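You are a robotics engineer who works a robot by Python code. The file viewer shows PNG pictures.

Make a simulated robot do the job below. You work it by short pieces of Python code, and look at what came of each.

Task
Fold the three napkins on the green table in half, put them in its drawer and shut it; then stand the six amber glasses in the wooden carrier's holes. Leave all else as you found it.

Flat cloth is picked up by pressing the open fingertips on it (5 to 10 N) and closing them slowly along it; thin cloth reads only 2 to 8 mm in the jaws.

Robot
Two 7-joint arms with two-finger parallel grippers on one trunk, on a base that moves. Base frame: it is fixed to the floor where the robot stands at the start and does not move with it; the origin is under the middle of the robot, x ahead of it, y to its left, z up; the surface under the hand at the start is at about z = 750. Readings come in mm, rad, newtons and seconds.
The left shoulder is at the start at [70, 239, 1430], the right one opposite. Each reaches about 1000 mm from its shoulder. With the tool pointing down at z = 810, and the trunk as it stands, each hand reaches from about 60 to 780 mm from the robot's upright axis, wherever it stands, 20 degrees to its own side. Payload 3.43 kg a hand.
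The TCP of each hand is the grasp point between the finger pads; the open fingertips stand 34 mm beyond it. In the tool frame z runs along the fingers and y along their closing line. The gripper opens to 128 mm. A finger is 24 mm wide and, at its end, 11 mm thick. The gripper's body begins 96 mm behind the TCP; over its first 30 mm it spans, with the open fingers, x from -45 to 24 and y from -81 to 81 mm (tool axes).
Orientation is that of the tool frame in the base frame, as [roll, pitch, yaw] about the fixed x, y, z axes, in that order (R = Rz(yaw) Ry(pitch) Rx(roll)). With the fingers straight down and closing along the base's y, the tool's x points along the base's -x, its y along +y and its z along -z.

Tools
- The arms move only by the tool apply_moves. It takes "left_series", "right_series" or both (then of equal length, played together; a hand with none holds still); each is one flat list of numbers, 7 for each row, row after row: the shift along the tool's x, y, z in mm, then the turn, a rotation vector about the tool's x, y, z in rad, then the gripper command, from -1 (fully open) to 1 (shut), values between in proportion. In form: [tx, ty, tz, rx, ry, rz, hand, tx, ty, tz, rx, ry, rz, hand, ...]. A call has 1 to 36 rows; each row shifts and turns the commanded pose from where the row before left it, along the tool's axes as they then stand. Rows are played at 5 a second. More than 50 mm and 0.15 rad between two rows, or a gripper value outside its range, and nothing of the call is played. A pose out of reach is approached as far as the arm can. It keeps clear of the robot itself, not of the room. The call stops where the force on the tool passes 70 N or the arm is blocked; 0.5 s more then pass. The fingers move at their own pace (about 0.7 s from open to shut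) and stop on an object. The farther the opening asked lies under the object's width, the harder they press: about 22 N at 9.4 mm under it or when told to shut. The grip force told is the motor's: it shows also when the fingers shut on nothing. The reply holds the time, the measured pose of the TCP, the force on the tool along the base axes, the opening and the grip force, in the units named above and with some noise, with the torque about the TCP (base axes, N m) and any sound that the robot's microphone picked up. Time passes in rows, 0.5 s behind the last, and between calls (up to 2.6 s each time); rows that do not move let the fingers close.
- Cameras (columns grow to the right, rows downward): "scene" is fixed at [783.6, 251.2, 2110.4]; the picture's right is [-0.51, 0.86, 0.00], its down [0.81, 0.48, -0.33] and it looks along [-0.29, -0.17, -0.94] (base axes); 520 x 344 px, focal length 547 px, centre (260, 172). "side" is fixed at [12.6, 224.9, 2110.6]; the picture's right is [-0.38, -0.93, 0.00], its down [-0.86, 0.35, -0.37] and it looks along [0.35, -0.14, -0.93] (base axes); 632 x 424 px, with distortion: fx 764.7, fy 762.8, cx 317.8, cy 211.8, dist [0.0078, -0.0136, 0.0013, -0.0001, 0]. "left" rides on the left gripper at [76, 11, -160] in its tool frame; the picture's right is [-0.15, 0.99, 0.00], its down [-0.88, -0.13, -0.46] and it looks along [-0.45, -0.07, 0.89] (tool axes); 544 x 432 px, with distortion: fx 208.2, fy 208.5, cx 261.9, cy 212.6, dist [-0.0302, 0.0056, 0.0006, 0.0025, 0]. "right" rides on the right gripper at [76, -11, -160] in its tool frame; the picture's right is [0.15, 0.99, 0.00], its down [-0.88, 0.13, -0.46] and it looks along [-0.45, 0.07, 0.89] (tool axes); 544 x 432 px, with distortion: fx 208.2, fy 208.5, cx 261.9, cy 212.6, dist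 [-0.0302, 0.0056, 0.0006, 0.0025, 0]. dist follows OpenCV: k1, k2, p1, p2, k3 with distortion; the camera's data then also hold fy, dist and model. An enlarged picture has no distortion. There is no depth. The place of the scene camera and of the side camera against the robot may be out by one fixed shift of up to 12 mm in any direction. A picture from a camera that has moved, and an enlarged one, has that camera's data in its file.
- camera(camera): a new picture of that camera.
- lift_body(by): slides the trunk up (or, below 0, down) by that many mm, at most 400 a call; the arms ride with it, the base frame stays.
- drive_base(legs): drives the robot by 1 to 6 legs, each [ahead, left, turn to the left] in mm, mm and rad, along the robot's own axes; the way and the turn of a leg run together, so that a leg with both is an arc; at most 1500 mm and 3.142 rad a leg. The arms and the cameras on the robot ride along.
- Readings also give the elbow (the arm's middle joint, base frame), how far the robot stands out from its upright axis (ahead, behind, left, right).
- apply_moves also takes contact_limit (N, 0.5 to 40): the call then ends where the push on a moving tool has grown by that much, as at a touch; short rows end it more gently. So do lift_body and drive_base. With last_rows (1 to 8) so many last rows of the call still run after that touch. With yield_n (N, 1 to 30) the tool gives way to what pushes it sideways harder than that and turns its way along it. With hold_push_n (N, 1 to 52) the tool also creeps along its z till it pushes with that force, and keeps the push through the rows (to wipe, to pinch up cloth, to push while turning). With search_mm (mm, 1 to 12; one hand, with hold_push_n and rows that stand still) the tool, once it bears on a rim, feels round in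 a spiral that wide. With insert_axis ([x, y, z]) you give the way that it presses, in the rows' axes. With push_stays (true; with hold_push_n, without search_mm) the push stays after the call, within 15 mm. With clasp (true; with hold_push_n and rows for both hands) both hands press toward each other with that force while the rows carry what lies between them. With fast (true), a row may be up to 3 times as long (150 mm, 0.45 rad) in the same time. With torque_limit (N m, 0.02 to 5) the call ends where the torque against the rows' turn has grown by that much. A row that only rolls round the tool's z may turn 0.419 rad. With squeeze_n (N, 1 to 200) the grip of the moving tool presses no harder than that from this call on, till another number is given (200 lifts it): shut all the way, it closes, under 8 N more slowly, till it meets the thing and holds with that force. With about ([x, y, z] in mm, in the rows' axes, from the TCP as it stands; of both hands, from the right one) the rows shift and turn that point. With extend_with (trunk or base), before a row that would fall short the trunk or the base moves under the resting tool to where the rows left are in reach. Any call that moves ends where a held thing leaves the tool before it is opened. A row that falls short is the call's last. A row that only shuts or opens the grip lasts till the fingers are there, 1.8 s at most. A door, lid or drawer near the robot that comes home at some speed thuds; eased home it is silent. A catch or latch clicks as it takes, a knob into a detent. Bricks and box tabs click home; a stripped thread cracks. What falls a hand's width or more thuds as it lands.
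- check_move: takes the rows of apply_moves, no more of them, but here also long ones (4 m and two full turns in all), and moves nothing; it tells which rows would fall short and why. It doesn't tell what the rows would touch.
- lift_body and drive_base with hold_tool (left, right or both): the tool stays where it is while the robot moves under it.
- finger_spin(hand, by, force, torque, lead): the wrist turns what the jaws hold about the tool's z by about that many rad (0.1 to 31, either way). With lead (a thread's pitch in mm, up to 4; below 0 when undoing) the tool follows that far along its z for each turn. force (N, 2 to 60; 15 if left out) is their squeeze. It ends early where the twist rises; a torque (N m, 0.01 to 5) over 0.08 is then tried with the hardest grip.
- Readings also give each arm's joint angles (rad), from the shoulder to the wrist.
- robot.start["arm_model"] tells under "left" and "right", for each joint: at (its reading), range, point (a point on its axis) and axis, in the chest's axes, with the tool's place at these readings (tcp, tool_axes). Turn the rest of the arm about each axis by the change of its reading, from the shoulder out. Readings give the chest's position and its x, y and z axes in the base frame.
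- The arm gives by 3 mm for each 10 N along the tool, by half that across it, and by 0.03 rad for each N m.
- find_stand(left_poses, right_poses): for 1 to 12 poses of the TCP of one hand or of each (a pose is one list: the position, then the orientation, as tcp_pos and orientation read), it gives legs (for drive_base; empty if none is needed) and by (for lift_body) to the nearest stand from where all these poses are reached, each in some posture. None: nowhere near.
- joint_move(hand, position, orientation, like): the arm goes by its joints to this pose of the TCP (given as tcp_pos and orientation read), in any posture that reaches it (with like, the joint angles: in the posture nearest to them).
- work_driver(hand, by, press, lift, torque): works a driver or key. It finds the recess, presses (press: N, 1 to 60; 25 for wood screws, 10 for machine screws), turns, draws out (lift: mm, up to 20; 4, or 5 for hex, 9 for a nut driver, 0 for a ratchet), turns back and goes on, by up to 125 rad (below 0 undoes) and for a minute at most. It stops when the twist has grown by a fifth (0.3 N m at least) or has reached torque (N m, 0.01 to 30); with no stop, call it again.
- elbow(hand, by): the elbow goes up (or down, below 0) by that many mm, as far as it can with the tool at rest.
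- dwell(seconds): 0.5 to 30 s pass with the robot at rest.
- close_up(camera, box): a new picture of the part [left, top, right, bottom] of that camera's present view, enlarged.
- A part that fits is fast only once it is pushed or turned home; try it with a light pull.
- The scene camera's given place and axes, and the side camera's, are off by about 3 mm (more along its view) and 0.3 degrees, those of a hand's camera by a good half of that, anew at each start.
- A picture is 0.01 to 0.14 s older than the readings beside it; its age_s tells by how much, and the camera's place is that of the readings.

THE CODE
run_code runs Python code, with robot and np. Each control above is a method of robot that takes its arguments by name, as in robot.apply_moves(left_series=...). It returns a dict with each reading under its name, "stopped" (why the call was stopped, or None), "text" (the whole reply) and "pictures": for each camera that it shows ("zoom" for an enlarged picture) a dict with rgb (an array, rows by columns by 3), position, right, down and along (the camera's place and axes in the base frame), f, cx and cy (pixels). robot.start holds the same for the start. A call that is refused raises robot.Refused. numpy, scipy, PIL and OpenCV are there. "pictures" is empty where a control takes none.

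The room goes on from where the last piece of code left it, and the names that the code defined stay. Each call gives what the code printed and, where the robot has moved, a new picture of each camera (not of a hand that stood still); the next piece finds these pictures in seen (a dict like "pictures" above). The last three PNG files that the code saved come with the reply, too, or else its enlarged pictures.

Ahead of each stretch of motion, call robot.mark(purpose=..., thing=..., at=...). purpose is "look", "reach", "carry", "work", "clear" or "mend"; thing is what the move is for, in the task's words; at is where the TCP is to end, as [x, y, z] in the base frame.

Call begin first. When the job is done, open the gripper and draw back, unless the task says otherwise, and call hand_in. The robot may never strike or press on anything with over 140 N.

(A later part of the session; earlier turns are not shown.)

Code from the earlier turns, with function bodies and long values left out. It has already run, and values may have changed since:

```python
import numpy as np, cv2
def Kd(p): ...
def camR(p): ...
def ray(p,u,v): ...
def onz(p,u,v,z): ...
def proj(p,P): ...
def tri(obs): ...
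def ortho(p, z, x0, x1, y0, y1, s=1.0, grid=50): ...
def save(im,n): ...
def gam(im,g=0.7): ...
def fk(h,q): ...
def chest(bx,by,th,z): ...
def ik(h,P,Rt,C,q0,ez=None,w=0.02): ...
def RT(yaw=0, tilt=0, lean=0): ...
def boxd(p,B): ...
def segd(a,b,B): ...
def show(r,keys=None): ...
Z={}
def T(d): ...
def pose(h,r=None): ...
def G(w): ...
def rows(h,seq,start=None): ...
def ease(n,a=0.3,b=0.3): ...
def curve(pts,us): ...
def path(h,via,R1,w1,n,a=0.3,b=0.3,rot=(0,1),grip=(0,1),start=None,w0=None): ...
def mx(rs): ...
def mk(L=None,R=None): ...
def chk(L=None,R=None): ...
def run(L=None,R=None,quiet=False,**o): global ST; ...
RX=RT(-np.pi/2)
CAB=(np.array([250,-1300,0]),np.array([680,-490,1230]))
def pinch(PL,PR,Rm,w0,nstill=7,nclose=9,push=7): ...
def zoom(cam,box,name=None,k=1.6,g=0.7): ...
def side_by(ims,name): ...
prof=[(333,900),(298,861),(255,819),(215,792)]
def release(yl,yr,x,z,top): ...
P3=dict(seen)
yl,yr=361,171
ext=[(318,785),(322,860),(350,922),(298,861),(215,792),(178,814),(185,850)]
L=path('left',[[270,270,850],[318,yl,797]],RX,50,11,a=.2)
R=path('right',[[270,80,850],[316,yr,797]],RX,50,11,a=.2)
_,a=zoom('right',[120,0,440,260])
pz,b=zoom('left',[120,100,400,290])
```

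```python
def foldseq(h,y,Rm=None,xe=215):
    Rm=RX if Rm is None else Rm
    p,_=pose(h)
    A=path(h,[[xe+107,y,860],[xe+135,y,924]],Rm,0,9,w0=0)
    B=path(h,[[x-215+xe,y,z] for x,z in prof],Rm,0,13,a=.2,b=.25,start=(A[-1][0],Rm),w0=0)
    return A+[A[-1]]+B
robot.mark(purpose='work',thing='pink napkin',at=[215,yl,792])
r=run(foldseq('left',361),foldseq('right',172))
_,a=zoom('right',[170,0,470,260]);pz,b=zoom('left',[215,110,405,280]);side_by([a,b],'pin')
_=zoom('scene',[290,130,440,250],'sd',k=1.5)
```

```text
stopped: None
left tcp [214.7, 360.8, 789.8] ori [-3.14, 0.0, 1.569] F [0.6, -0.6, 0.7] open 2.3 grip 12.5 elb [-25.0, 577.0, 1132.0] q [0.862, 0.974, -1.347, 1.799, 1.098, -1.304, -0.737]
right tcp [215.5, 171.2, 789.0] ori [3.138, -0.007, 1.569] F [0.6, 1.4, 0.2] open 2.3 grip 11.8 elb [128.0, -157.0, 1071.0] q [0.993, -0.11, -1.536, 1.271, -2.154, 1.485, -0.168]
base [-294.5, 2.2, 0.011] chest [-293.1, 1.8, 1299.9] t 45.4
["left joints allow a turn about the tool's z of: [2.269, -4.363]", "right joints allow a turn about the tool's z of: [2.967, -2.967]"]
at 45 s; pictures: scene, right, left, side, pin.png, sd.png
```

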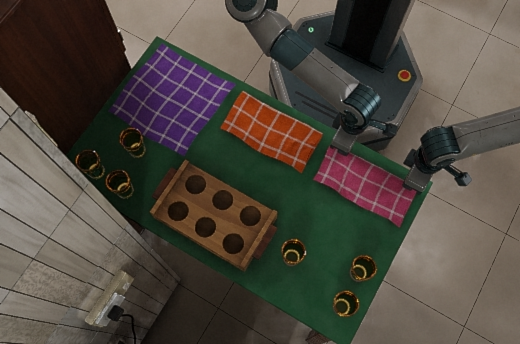

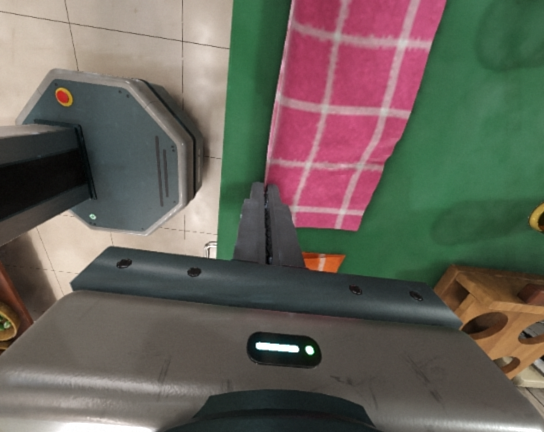

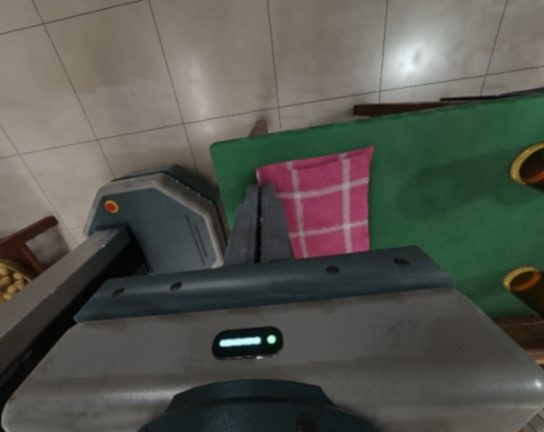

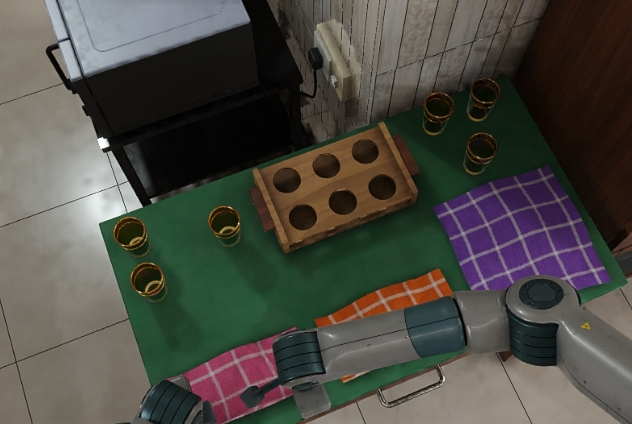

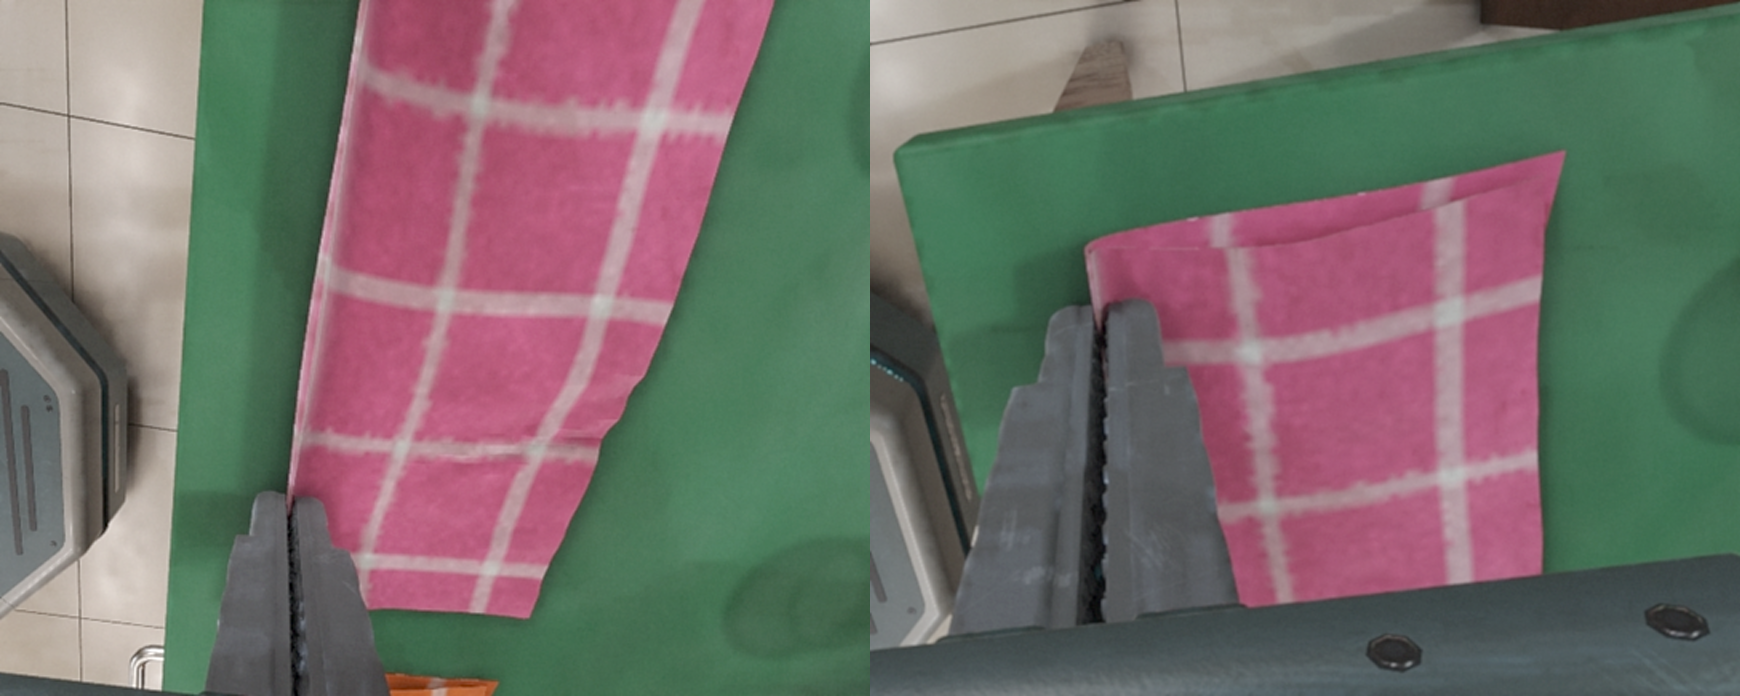

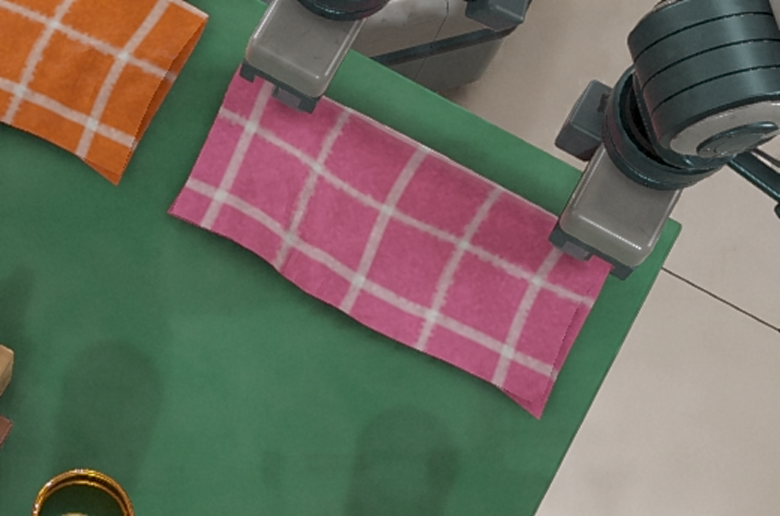

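```python
robot.mark(purpose='clear',thing='pink napkin',at=[190,335,850])
L,R=release(361,171.5,215,791,850)
L+=[([180,353,835],RX,50),([190,335,850],RX,50)];R+=[([180,163.5,835],RX,50),([190,145.5,850],RX,50)]
r=run(L,R)
qn={'left':np.array([1.038,0.335,-1.422,1.419,1.079,-1.456,-0.506]),'right':np.array([1.025,0.436,-1.401,1.48,-2.058,1.452,-0.531])}
for (bx,by,th,z) in [(-295,2,-0.3,1300),(-295,2,-0.45,1300),(-295,2,-0.6,1300),(-295,60,-0.45,1300),(-295,100,-0.6,1300),(-340,2,-0.45,1300)]:
    C=chest(bx,by,th,z);print('stand',bx,by,th,z)
    for x,zz in [(319,785),(345,924),(215,791),(180,820)]:
        o=''
        for h,y in (('left',-213),('right',-400)):
            q,e,pts=ik(h,np.array([x,y,zz]),RX,C,qn[h])
            o+=f"  {h} e{e:.0f} q2 {q[1]:.2f} q4 {q[3]:.2f} elb {pts[3].round()}"
        print('  ',x,zz,o,'cab',round(segd(pts[3],pts[5],CAB)))
```

```text
stopped: None
left tcp [190.4, 335.0, 849.5] ori [-3.138, 0.002, 1.574] F [-0.5, -0.3, 0.0] open 49.8 grip 0.1 elb [-26.0, 588.0, 1153.0] q [0.925, 1.014, -1.335, 1.991, 1.134, -1.417, -0.604]
right tcp [190.2, 145.2, 849.6] ori [-3.14, 0.004, 1.569] F [0.0, 0.4, -0.4] open 49.8 grip 0.0 elb [143.0, -191.0, 1085.0] q [1.037, -0.03, -1.491, 1.524, -2.112, 1.632, -0.044]
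base [-294.5, 2.2, 0.011] chest [-293.2, 1.6, 1299.3] t 48.0
["left joints allow a turn about the tool's z of: [2.443, -4.014]", "right joints allow a turn about the tool's z of: [3.491, -2.967]"]
stand -295 2 -0.3 1300
   319 785   left e0 q2 0.07 q4 1.05 elb [ 198.   96. 1087.]  right e0 q2 0.40 q4 1.06 elb [   5. -486. 1113.] cab 69
   345 924   left e0 q2 0.11 q4 1.19 elb [ 234.  107. 1157.]  right e0 q2 0.43 q4 1.17 elb [  24. -504. 1179.] cab 57
   215 791   left e0 q2 0.12 q4 1.42 elb [ 185.  123. 1056.]  right e0 q2 0.64 q4 1.52 elb [ -70. -560. 1113.] cab 96
   180 820   left e0 q2 0.12 q4 1.56 elb [ 186.  125. 1057.]  right e0 q2 0.73 q4 1.70 elb [ -95. -584. 1127.] cab 114
stand -295 2 -0.45 1300
   319 785   left e0 q2 0.28 q4 1.25 elb [ 233.  109. 1081.]  right e0 q2 0.15 q4 0.81 elb [  -3. -442. 1115.] cab 80
   345 924   left e0 q2 0.33 q4 1.38 elb [ 268.  116. 1151.]  right e0 q2 0.18 q4 0.94 elb [  14. -464. 1184.] cab 70
   215 791   left e0 q2 0.29 q4 1.56 elb [ 217.  124. 1053.]  right e0 q2 0.44 q4 1.38 elb [ -85. -534. 1106.] cab 97
   180 820   left e0 q2 0.29 q4 1.69 elb [ 218.  123. 1054.]  right e0 q2 0.53 q4 1.56 elb [-111. -561. 1118.] cab 114
stand -295 2 -0.6 1300
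   319 785   left e0 q2 0.48 q4 1.41 elb [ 265.  115. 1082.]  right e0 q2 -0.18 q4 0.38 elb [   2. -362. 1132.] cab 90
   345 924   left e0 q2 0.54 q4 1.54 elb [ 299.  122. 1150.]  right e0 q2 -0.10 q4 0.61 elb [   9. -404. 1197.] cab 89
   215 791   left e0 q2 0.47 q4 1.69 elb [ 248.  123. 1055.]  right e0 q2 0.23 q4 1.21 elb [ -98. -501. 1104.] cab 97
   180 820   left e0 q2 0.46 q4 1.81 elb [ 248.  118. 1055.]  right e0 q2 0.33 q4 1.42 elb [-125. -533. 1114.] cab 114
stand -295 60 -0.45 1300
   319 785   left e0 q2 0.13 q4 1.04 elb [ 218.  103. 1089.]  right e0 q2 0.17 q4 0.68 elb [  -4. -391. 1122.] cab 90
   345 924   left e0 q2 0.19 q4 1.18 elb [ 255.  113. 1158.]  right e0 q2 0.21 q4 0.83 elb [   9. -417. 1190.] cab 85
   215 791   left e0 q2 0.16 q4 1.38 elb [ 207.  124. 1060.]  right e0 q2 0.49 q4 1.30 elb [ -99. -492. 1113.] cab 97
   180 820   left e0 q2 0.16 q4 1.52 elb [ 207.  124. 1061.]  right e0 q2 0.59 q4 1.49 elb [-128. -519. 1126.] cab 114
stand -295 100 -0.6 1300
   319 785   left e0 q2 0.24 q4 1.08 elb [ 241.  109. 1090.]  right e11 q2 -0.14 q4 0.17 elb [   2. -280. 1146.] cab 98
   345 924   left e0 q2 0.31 q4 1.23 elb [ 278.  119. 1157.]  right e4 q2 -0.17 q4 0.17 elb [  24. -283. 1222.] cab 93
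   215 791   left e0 q2 0.25 q4 1.40 elb [ 229.  123. 1062.]  right e0 q2 0.28 q4 1.03 elb [-111. -423. 1115.] cab 97
   180 820   left e0 q2 0.25 q4 1.53 elb [ 229.  122. 1063.]  right e0 q2 0.40 q4 1.26 elb [-146. -458. 1126.] cab 114
stand -340 2 -0.45 1300
   319 785   left e0 q2 0.24 q4 1.07 elb [ 191.   92. 1094.]  right e1 q2 -0.14 q4 0.17 elb [   9. -331. 1144.] cab 91
   345 924   left e0 q2 0.30 q4 1.21 elb [ 225.  103. 1162.]  right e0 q2 -0.01 q4 0.53 elb [  10. -393. 1202.] cab 90
   215 791   left e0 q2 0.30 q4 1.44 elb [ 181.  121. 1067.]  right e0 q2 0.33 q4 1.18 elb [ -97. -503. 1109.] cab 97
   180 820   left e0 q2 0.31 q4 1.59 elb [ 183.  125. 1068.]  right e0 q2 0.43 q4 1.39 elb [-123. -536. 1119.] cab 114
at 48 s; pictures: scene, right, left, side
```

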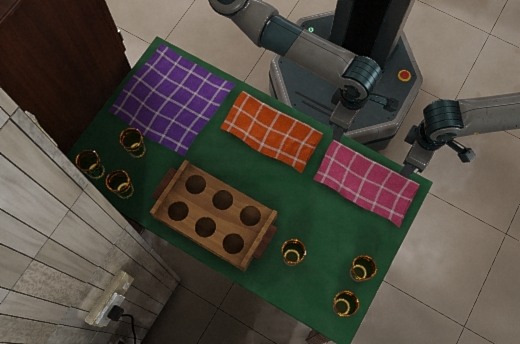

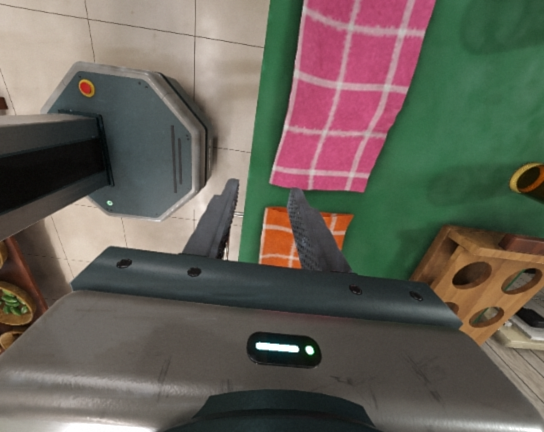

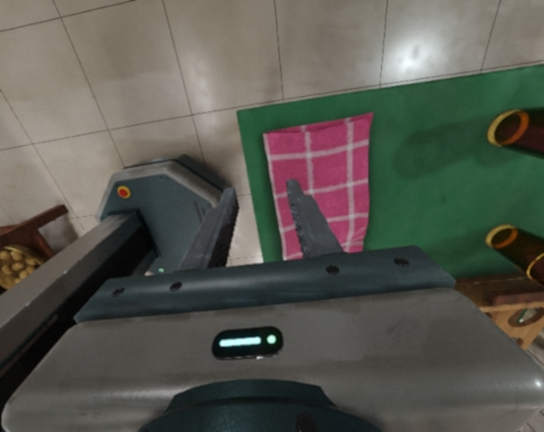

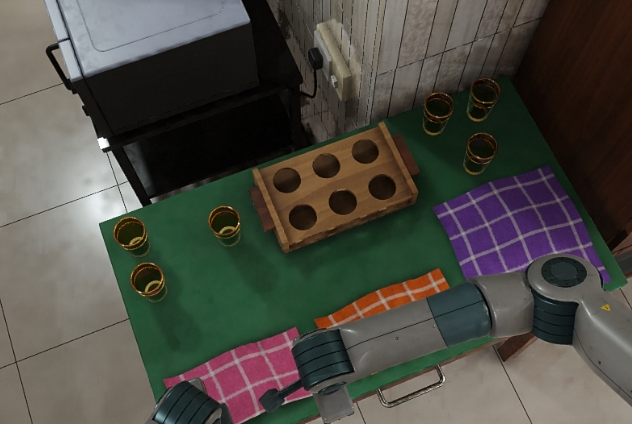

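```python
robot.mark(purpose='reach',thing='purple napkin',at=[318,-399,797])
ST=robot.drive_base(legs=[[0,0,-0.5]]);show(ST)
L=path('left',[[295,-165,840]],RX,50,9,b=.2)
R=path('right',[[285,-352,840]],RX,50,9,b=.2)
ext=[(319,785),(322,860),(345,922),(298,861),(210,792),(178,814),(185,850)]
c=chk(L+[([x,-213,z],RX,50) for x,z in ext],R+[([x,-399,z],RX,50) for x,z in ext])
if 'every row' in c['text']: r=run(L,R)
```

```text
stopped: None
left tcp [292.0, 60.0, 849.3] ori [-3.138, 0.002, 1.073] F [1.4, -0.2, 0.1] open 49.8 grip 0.0 elb [223.0, 385.0, 1153.0] q [0.925, 1.014, -1.335, 1.991, 1.134, -1.417, -0.604]
right tcp [200.6, -106.0, 848.6] ori [-3.14, 0.003, 1.068] F [0.3, 0.1, 0.0] open 49.8 grip 0.1 elb [-3.0, -379.0, 1084.0] q [1.037, -0.031, -1.492, 1.522, -2.114, 1.63, -0.045]
base [-300.9, -1.0, -0.494] chest [-292.4, -0.2, 1299.3] t 50.0
{'left_series': (np.float64(111.8), np.float64(0.064), 16), 'right_series': (np.float64(111.8), np.float64(0.064), 16)}
every row is in reach
stopped: None
left tcp [294.8, -164.7, 839.6] ori [-3.142, -0.004, 1.571] F [0.7, 0.4, -0.3] open 49.8 grip 0.0 elb [252.0, 172.0, 1091.0] q [0.986, 0.487, -1.283, 1.616, 1.058, -1.585, -0.028]
right tcp [284.7, -351.9, 839.7] ori [-3.14, 0.0, 1.566] F [-0.1, 0.0, -0.1] open 49.8 grip 0.0 elb [-26.0, -479.0, 1140.0] q [1.182, 0.201, -1.492, 1.171, -1.927, 1.421, -1.075]
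base [-300.9, -1.0, -0.494] chest [-292.2, -3.1, 1299.3] t 53.0
["left joints allow a turn about the tool's z of: [3.142, -3.491]", "right joints allow a turn about the tool's z of: [4.538, -1.92]"]
at 53 s; pictures: scene, right, left, side
```

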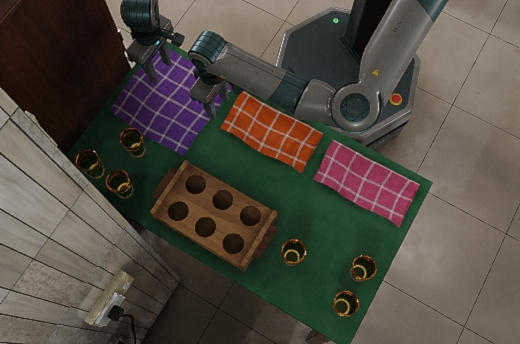

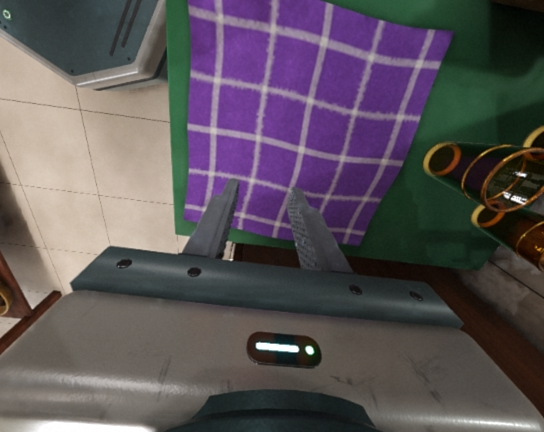

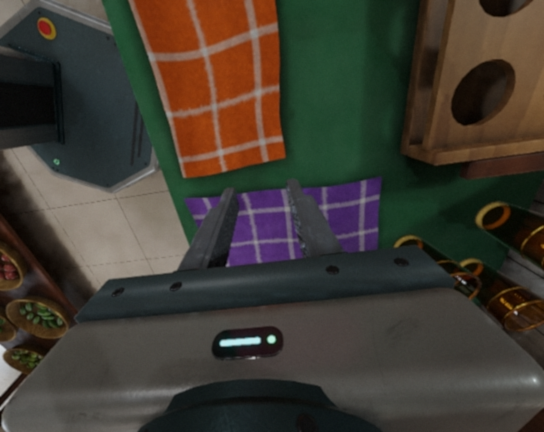

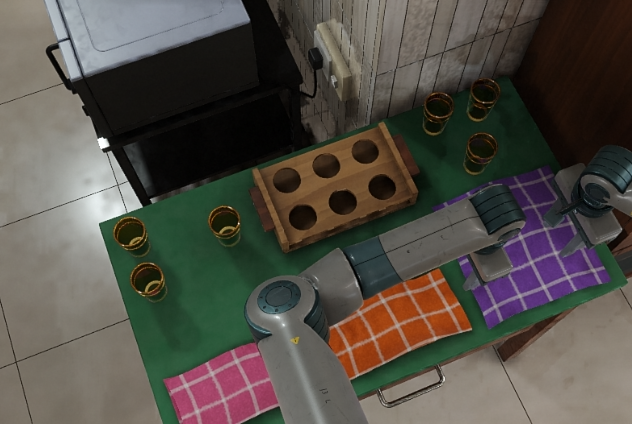

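```python
P4=dict(seen)
print('L',[onz(P4['left'],u,v,754).round(1) for u,v in [(187,199),(381,179)]])
print('R',[onz(P4['right'],u,v,754).round(1) for u,v in [(184,223),(359,246),(453,32)]])
pc,a=zoom('right',[170,200,290,280],k=2);ps,b=zoom('side',[520,130,632,270],k=1.5);side_by([a,b],'pin')
# cabinet side plane and tool outline drawn in the side picture
def draw(p,im,k,P,col=(0,255,0)):
    q=(proj(p,P)*k).astype(int)
    for i in range(len(q)-1): cv2.line(im,tuple(map(int,q[i])),tuple(map(int,q[i+1])),col,1)
    return im
psc,c_=zoom('scene',[60,0,240,110],k=2)
pr,Rr=pose('right')
for zz in(-126,-170,-200):
    draw(psc,c_,2,[pr+Rr@np.array(v) for v in [(-60,-25,zz),(-60,25,zz),(-40,25,zz),(-40,-25,zz),(-60,-25,zz)]])
draw(psc,c_,2,[[256,-495,700],[256,-495,1200]],(255,0,0));save(c_,'sd.png')
```

```text
L [array([ 195.3, -180.4,  754. ]), array([ 440.1, -188.9,  754. ])]
R [array([ 188.8, -432.3,  754. ]), array([ 440. , -434.3,  754. ]), array([ 442.2, -186.1,  754. ])]
at 53 s; pictures: sd.png
```

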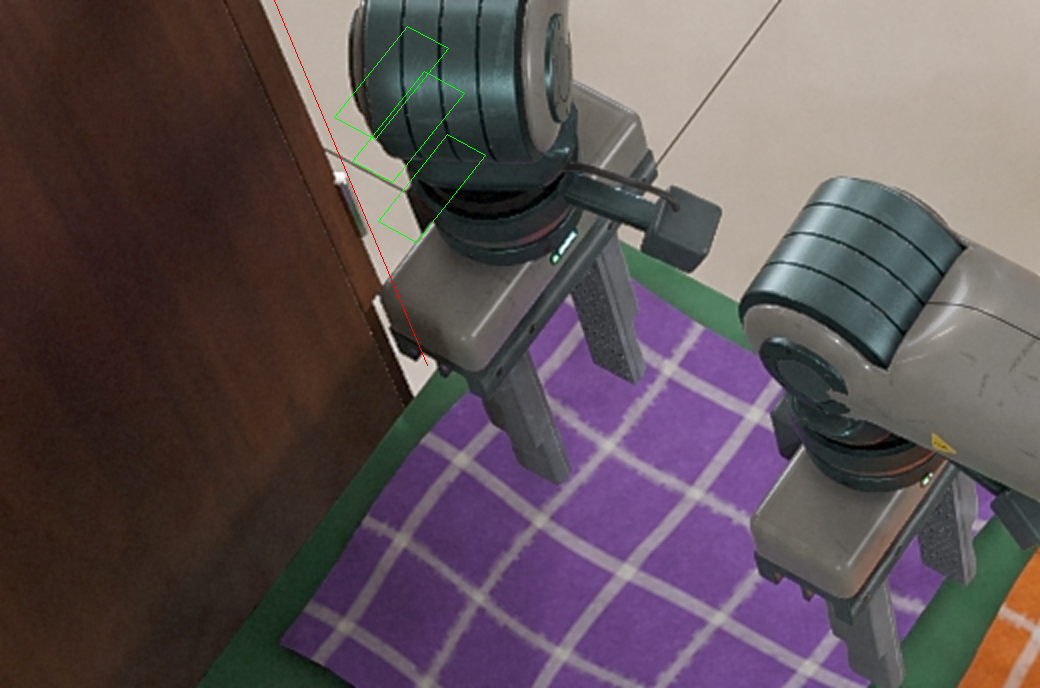

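```python
robot.mark(purpose='reach',thing='purple napkin',at=[316,-400,797])
L=path('left',[[319,-214,797]],RX,50,5,a=.2)
R=path('right',[[316,-400,797]],RX,50,5,a=.2)
r=run(L,R)
e=np.array(r['right_elbow']);w=np.array(r['right_tcp_pos'])+[0,0,236];print('forearm-cabinet',segd(e,w,CAB))
if r['stopped'] is None and np.linalg.norm(r['right_wrist_force'])<3:
    robot.mark(purpose='work',thing='purple napkin',at=[316,-400,786])
    r=pinch([319,-214,793],[316,-400,793],RX,50,nstill=4,nclose=6)
    _,a=zoom('right',[120,0,440,260]);pz,b=zoom('left',[120,100,400,290]);side_by([a,b],'pin')
```

```text
stopped: None
left tcp [318.9, -213.9, 797.5] ori [-3.14, 0.0, 1.571] F [0.0, -0.1, 0.2] open 49.8 grip 0.0 elb [243.0, 116.0, 1082.0] q [0.998, 0.354, -1.318, 1.346, 1.04, -1.482, -0.133]
right tcp [316.3, -399.9, 797.7] ori [3.138, -0.002, 1.574] F [-0.4, 0.0, 0.0] open 49.8 grip 0.2 elb [-11.0, -448.0, 1130.0] q [1.159, 0.12, -1.485, 0.838, -1.904, 1.316, -1.325]
base [-300.9, -1.0, -0.494] chest [-292.2, -3.5, 1298.5] t 54.5
["left joints allow a turn about the tool's z of: [2.967, -3.84]", "right joints allow a turn about the tool's z of: [4.538, -1.571]"]
forearm-cabinet 79.60358817289587
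stopped: None
left tcp [319.3, -214.9, 785.4] ori [3.14, 0.002, 1.569] F [-0.7, 1.4, 6.8] open 1.9 grip 18.1 elb [239.0, 112.0, 1076.0] q [0.984, 0.34, -1.319, 1.311, 1.026, -1.461, -0.15]
right tcp [316.4, -399.9, 785.3] ori [3.142, 0.004, 1.571] F [-1.9, 0.6, 7.9] open 8.0 grip 2.3 elb [-7.0, -437.0, 1125.0] q [1.147, 0.094, -1.492, 0.775, -1.906, 1.297, -1.351]
base [-300.9, -1.0, -0.494] chest [-294.0, -2.4, 1298.6] t 62.9
["left joints allow a turn about the tool's z of: [2.967, -3.84]", "right joints allow a turn about the tool's z of: [4.538, -1.571]"]
at 63 s; pictures: scene, right, left, side, pin.png
```

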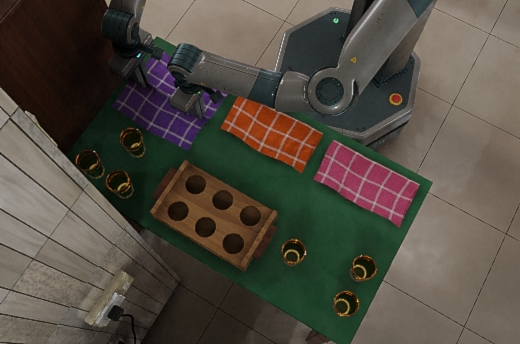

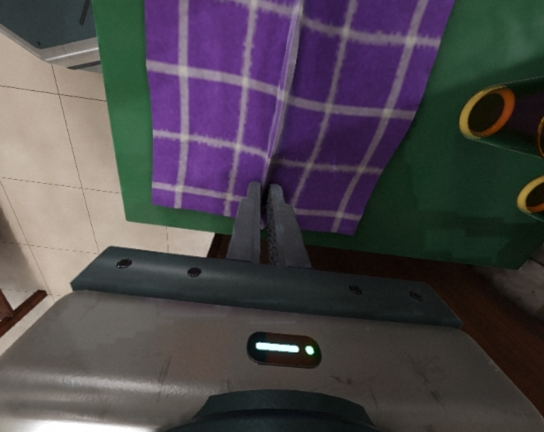

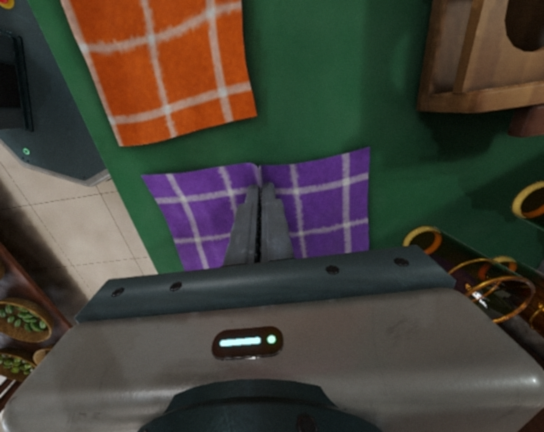

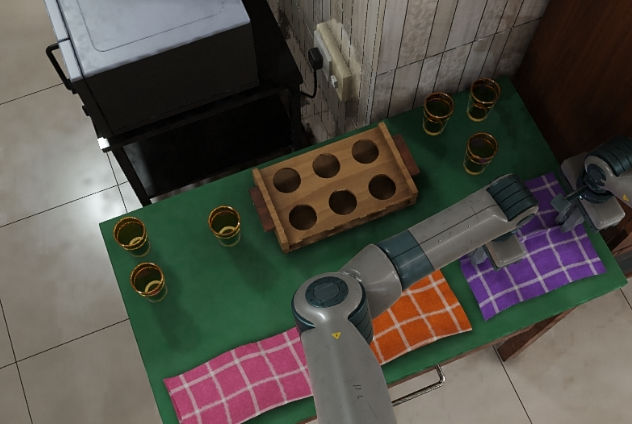

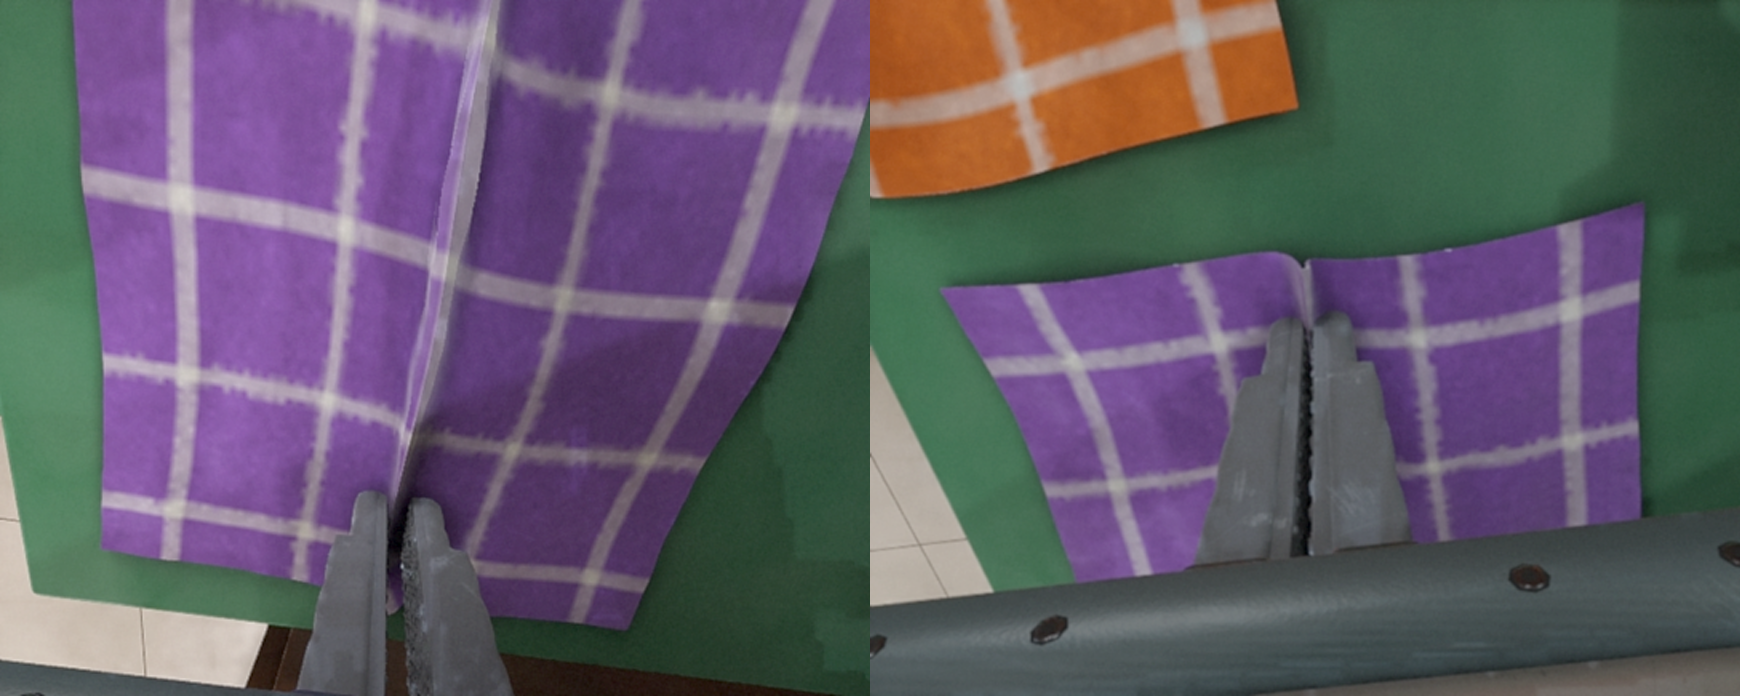

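```python
robot.mark(purpose='work',thing='purple napkin',at=[212,-392,792])
pl,_=pose('left');pr,_=pose('right')
L=[(pl,RX,0)]+foldseq('left',-207,xe=211);R=[(pr,RX,0)]+foldseq('right',-392,xe=211)
r=run(L,R)
_,a=zoom('right',[170,0,470,260]);pz,b=zoom('left',[215,110,405,280]);side_by([a,b],'pin')
_=zoom('scene',[110,20,260,140],'sd',k=1.5)
```

```text
stopped: None
left tcp [211.0, -207.1, 788.2] ori [3.14, 0.002, 1.569] F [1.0, 0.4, 0.8] open 1.9 grip 18.1 elb [223.0, 132.0, 1049.0] q [0.899, 0.367, -1.354, 1.641, 0.942, -1.559, 0.126]
right tcp [209.7, -392.5, 788.9] ori [-3.138, -0.003, 1.571] F [1.0, 0.3, 0.8] open 2.3 grip 14.8 elb [-88.0, -532.0, 1116.0] q [1.105, 0.382, -1.546, 1.372, -1.97, 1.342, -1.033]
base [-300.9, -1.0, -0.494] chest [-293.1, -3.5, 1299.4] t 68.3
["left joints allow a turn about the tool's z of: [3.316, -3.665]", "right joints allow a turn about the tool's z of: [4.538, -1.92]"]
at 68 s; pictures: scene, right, left, side, pin.png, sd.png
```

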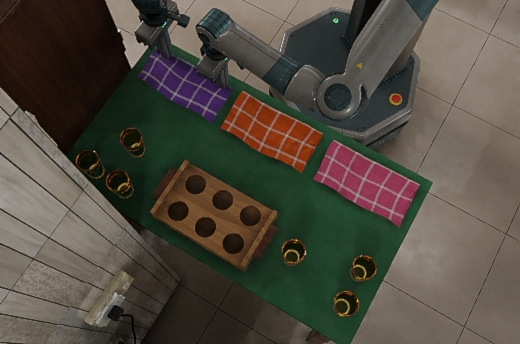

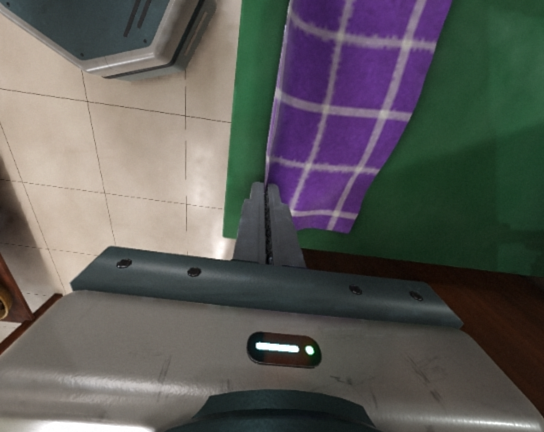

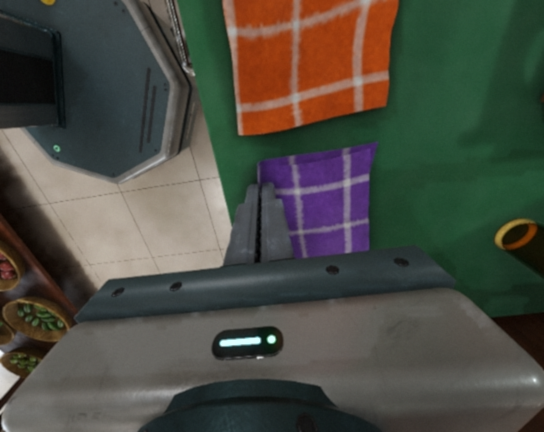

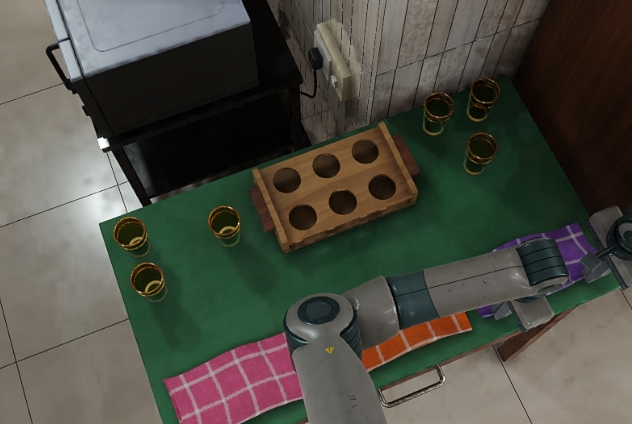

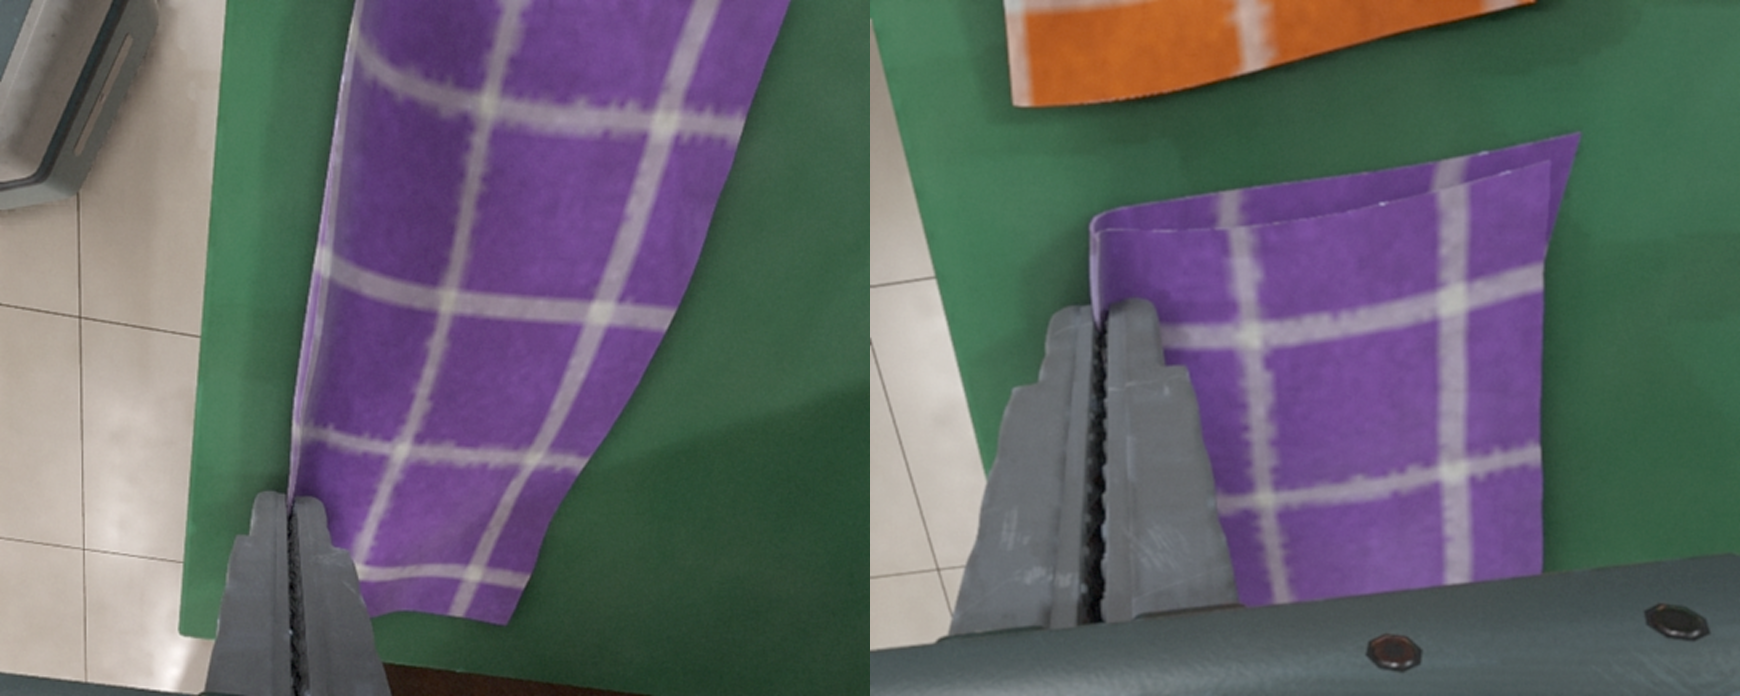

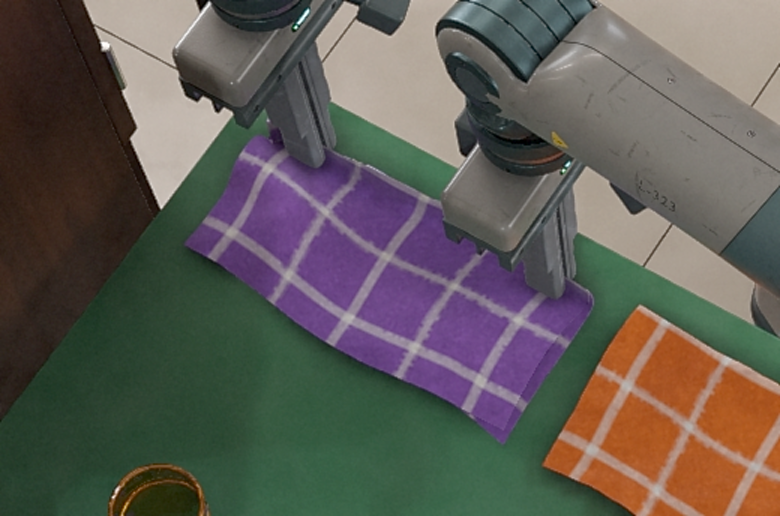

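```python
robot.mark(purpose='clear',thing='purple napkin',at=[172,-207,835])
L,R=release(-207,-392.3,210.5,790,850)
L+=[([168,-203,832],RX,50)];R+=[([172,-392,832],RX,50)]
r=run(L,R)
RH=RT(-np.pi/2,0.44);zt=RH[:,2];print(RH.round(2))
BAR=np.array([148,-19,668.5]);TG=BAR-20*zt
robot.mark(purpose='reach',thing='drawer handle',at=list(TG))
pre=TG-55*zt
L=path('left',[[122,-90,810],pre],RH,27,10,a=.15,rot=(.1,.9))
c=chk(L+[(TG,RH,27),(TG-[140,0,0],RH,0),(TG-[280,0,0],RH,0)])
r=run(L)
_,a=zoom('left',[150,90,380,290],k=1.6);_,b=zoom('scene',[110,20,260,140],k=1.5);side_by([a,b],'sd')
```

```text
stopped: None
left tcp [168.2, -203.0, 831.9] ori [-3.142, 0.0, 1.576] F [0.4, 0.9, 0.0] open 49.8 grip 0.1 elb [225.0, 132.0, 1052.0] q [0.908, 0.368, -1.337, 1.817, 0.962, -1.677, 0.267]
right tcp [172.0, -392.0, 831.9] ori [3.138, 0.0, 1.573] F [0.2, 0.2, -0.7] open 49.8 grip 0.1 elb [-116.0, -564.0, 1131.0] q [1.126, 0.485, -1.52, 1.6, -1.976, 1.424, -0.929]
base [-300.9, -1.0, -0.494] chest [-293.3, -3.8, 1299.2] t 70.1
["left joints allow a turn about the tool's z of: [3.491, -2.967]", "right joints allow a turn about the tool's z of: [4.538, -2.094]"]
[[-0.    0.9   0.43]
 [ 1.    0.    0.  ]
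 [-0.    0.43 -0.9 ]]
{'left_series': (np.float64(140.0), np.float64(0.063), 13)}
every row is in reach
stopped: None
left tcp [116.0, -18.7, 736.9] ori [2.703, -0.002, 1.569] F [1.0, 0.7, 1.1] open 27.0 grip 0.1 elb [178.0, 272.0, 1008.0] q [0.661, 0.63, -1.714, 2.176, 0.204, -1.724, 0.559]
right tcp [172.2, -391.4, 831.8] ori [-3.142, 0.002, 1.573] F [0.0, 0.0, -0.6] open 49.8 grip 0.1 elb [-115.0, -563.0, 1130.9] q [1.127, 0.483, -1.52, 1.597, -1.974, 1.426, -0.932]
base [-300.9, -1.0, -0.494] chest [-293.7, -2.8, 1298.8] t 72.5
["left joints allow a turn about the tool's z of: [4.189, -3.84]"]
at 73 s; pictures: scene, right, left, side, sd.png
```

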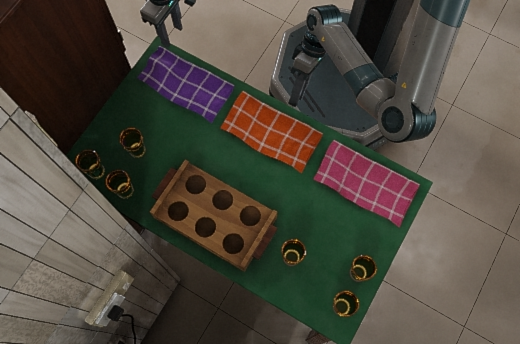

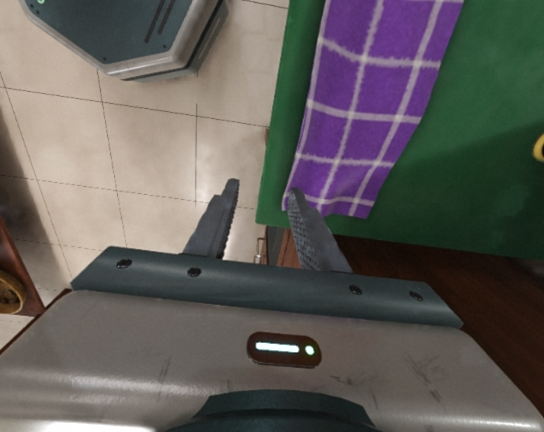

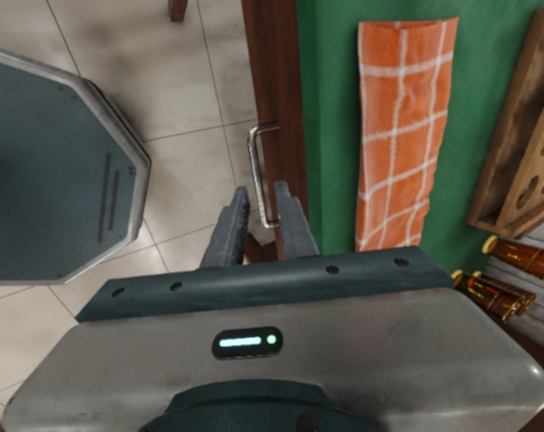

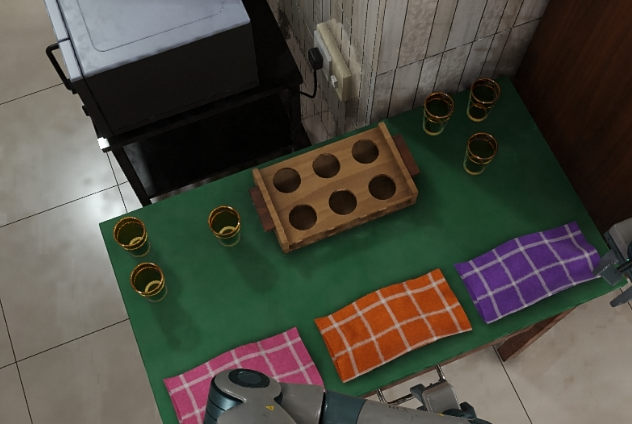

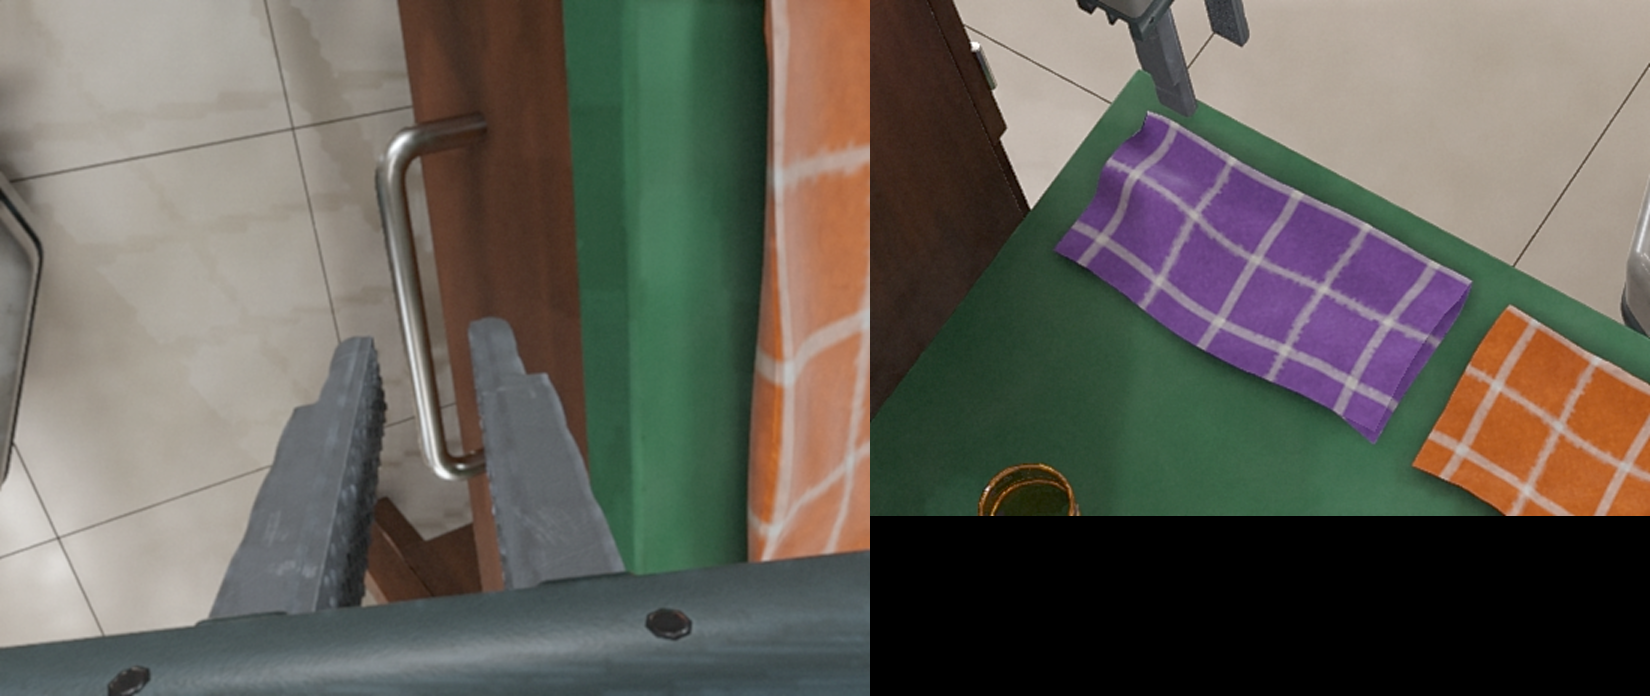

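```python
pz,a=zoom('left',[150,90,380,290],k=1.6)
for nm,(u,v) in (('hL',(395,150)),('hR',(440,466))):
    d=pts_h={'hL':dict(hr=(679,409),hl=(718,337)),'hR':dict(hr=(462,377),hl=(365,390))}[nm]
    print(nm,tri([(pz,u/1.6,v/1.6)]+[(Z[k],x/2,y/2) for k,(x,y) in d.items()]))
draw(pz,a,1.6,[[148,25,668.5],[148,-65,668.5]])
for nm,(u,v) in (('root',(486,123)),):
    print(onz(pz,u/1.6,v/1.6,668.5))
for u,v in [(400,10),(450,370)]:
    o,r_=ray(pz,u/1.6,v/1.6);print('front bottom',[(o+r_*(xx-o[0])/r_[0]).round() for xx in(180,184,188)])
for u,v in [(570,100),(628,100)]:
    o,r_=ray(pz,u/1.6,v/1.6);print('top edge',[(o+r_*(xx-o[0])/r_[0]).round() for xx in(174,176,178)])
save(a,'sd.png')
```

```text
hL (array([147.21502466,  36.74956515, 668.7713935 ]), [2.4449924628090662, 2.437376808666317, 2.766040772962209])
hR (array([147.16045343, -75.50154624, 669.03613512]), [3.712170325781418, 1.3597966149759362, 2.669497597573255])
[179.68812833  36.709142   668.5       ]
front bottom [array([180.,  75., 613.]), array([184.,  76., 603.]), array([188.,  76., 594.])]
front bottom [array([180., -68., 611.]), array([184., -72., 602.]), array([188., -76., 592.])]
top edge [array([174.,  43., 723.]), array([176.,  43., 720.]), array([178.,  42., 718.])]
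top edge [array([174.,  42., 745.]), array([176.,  42., 743.]), array([178.,  42., 741.])]
at 73 s; pictures: sd.png
```

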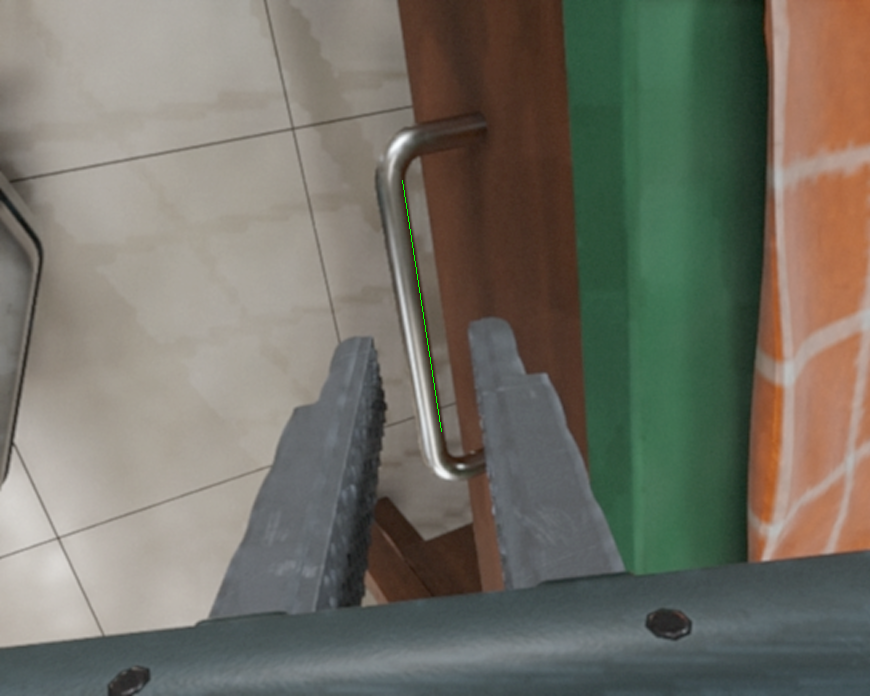

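```python
BAR=np.array([145,-19,668.]);TG=BAR-18*zt
robot.mark(purpose='reach',thing='drawer handle',at=list(TG))
L=path('left',[TG],RH,27,5)+[(TG,RH,0)]
r=run(L)
if r['stopped'] is None and 5<r['left_opening']<14 and np.linalg.norm(r['left_wrist_force'])<15:
    robot.mark(purpose='work',thing='drawer',at=list(TG-[170,0,0]))
    r=run(path('left',[TG-[170,0,0]],RH,0,12,a=.35,b=.2))
```

```text
stopped: None
left tcp [136.6, -19.2, 683.7] ori [2.704, 0.005, 1.574] F [-1.2, -0.6, 0.9] open 9.9 grip 21.8 elb [169.0, 276.0, 1000.0] q [0.628, 0.627, -1.712, 2.011, 0.166, -1.562, 0.539]
right tcp [172.0, -391.6, 831.8] ori [-3.142, 0.002, 1.573] F [0.1, 0.2, -0.6] open 49.8 grip 0.0 elb [-115.0, -563.0, 1130.9] q [1.127, 0.483, -1.52, 1.597, -1.974, 1.426, -0.93]
base [-300.9, -1.0, -0.494] chest [-293.9, -3.0, 1298.8] t 74.4
["left joints allow a turn about the tool's z of: [4.189, -3.84]"]
stopped: None
left tcp [-24.7, -19.2, 683.7] ori [2.684, 0.005, 1.578] F [15.0, -1.5, 1.0] open 9.9 grip 22.1 elb [89.0, 236.0, 931.0] q [0.429, 0.435, -1.845, 2.089, -0.047, -1.868, 0.705]
right tcp [172.5, -391.6, 831.4] ori [-3.142, 0.002, 1.573] F [0.1, 0.0, -0.3] open 49.8 grip 0.1 elb [-115.0, -563.0, 1130.9] q [1.126, 0.483, -1.52, 1.597, -1.976, 1.424, -0.93]
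base [-300.9, -1.0, -0.494] chest [-292.9, -3.1, 1299.2] t 77.2
["left joints allow a turn about the tool's z of: [4.363, -3.491]"]
at 77 s; pictures: scene, left, side
```

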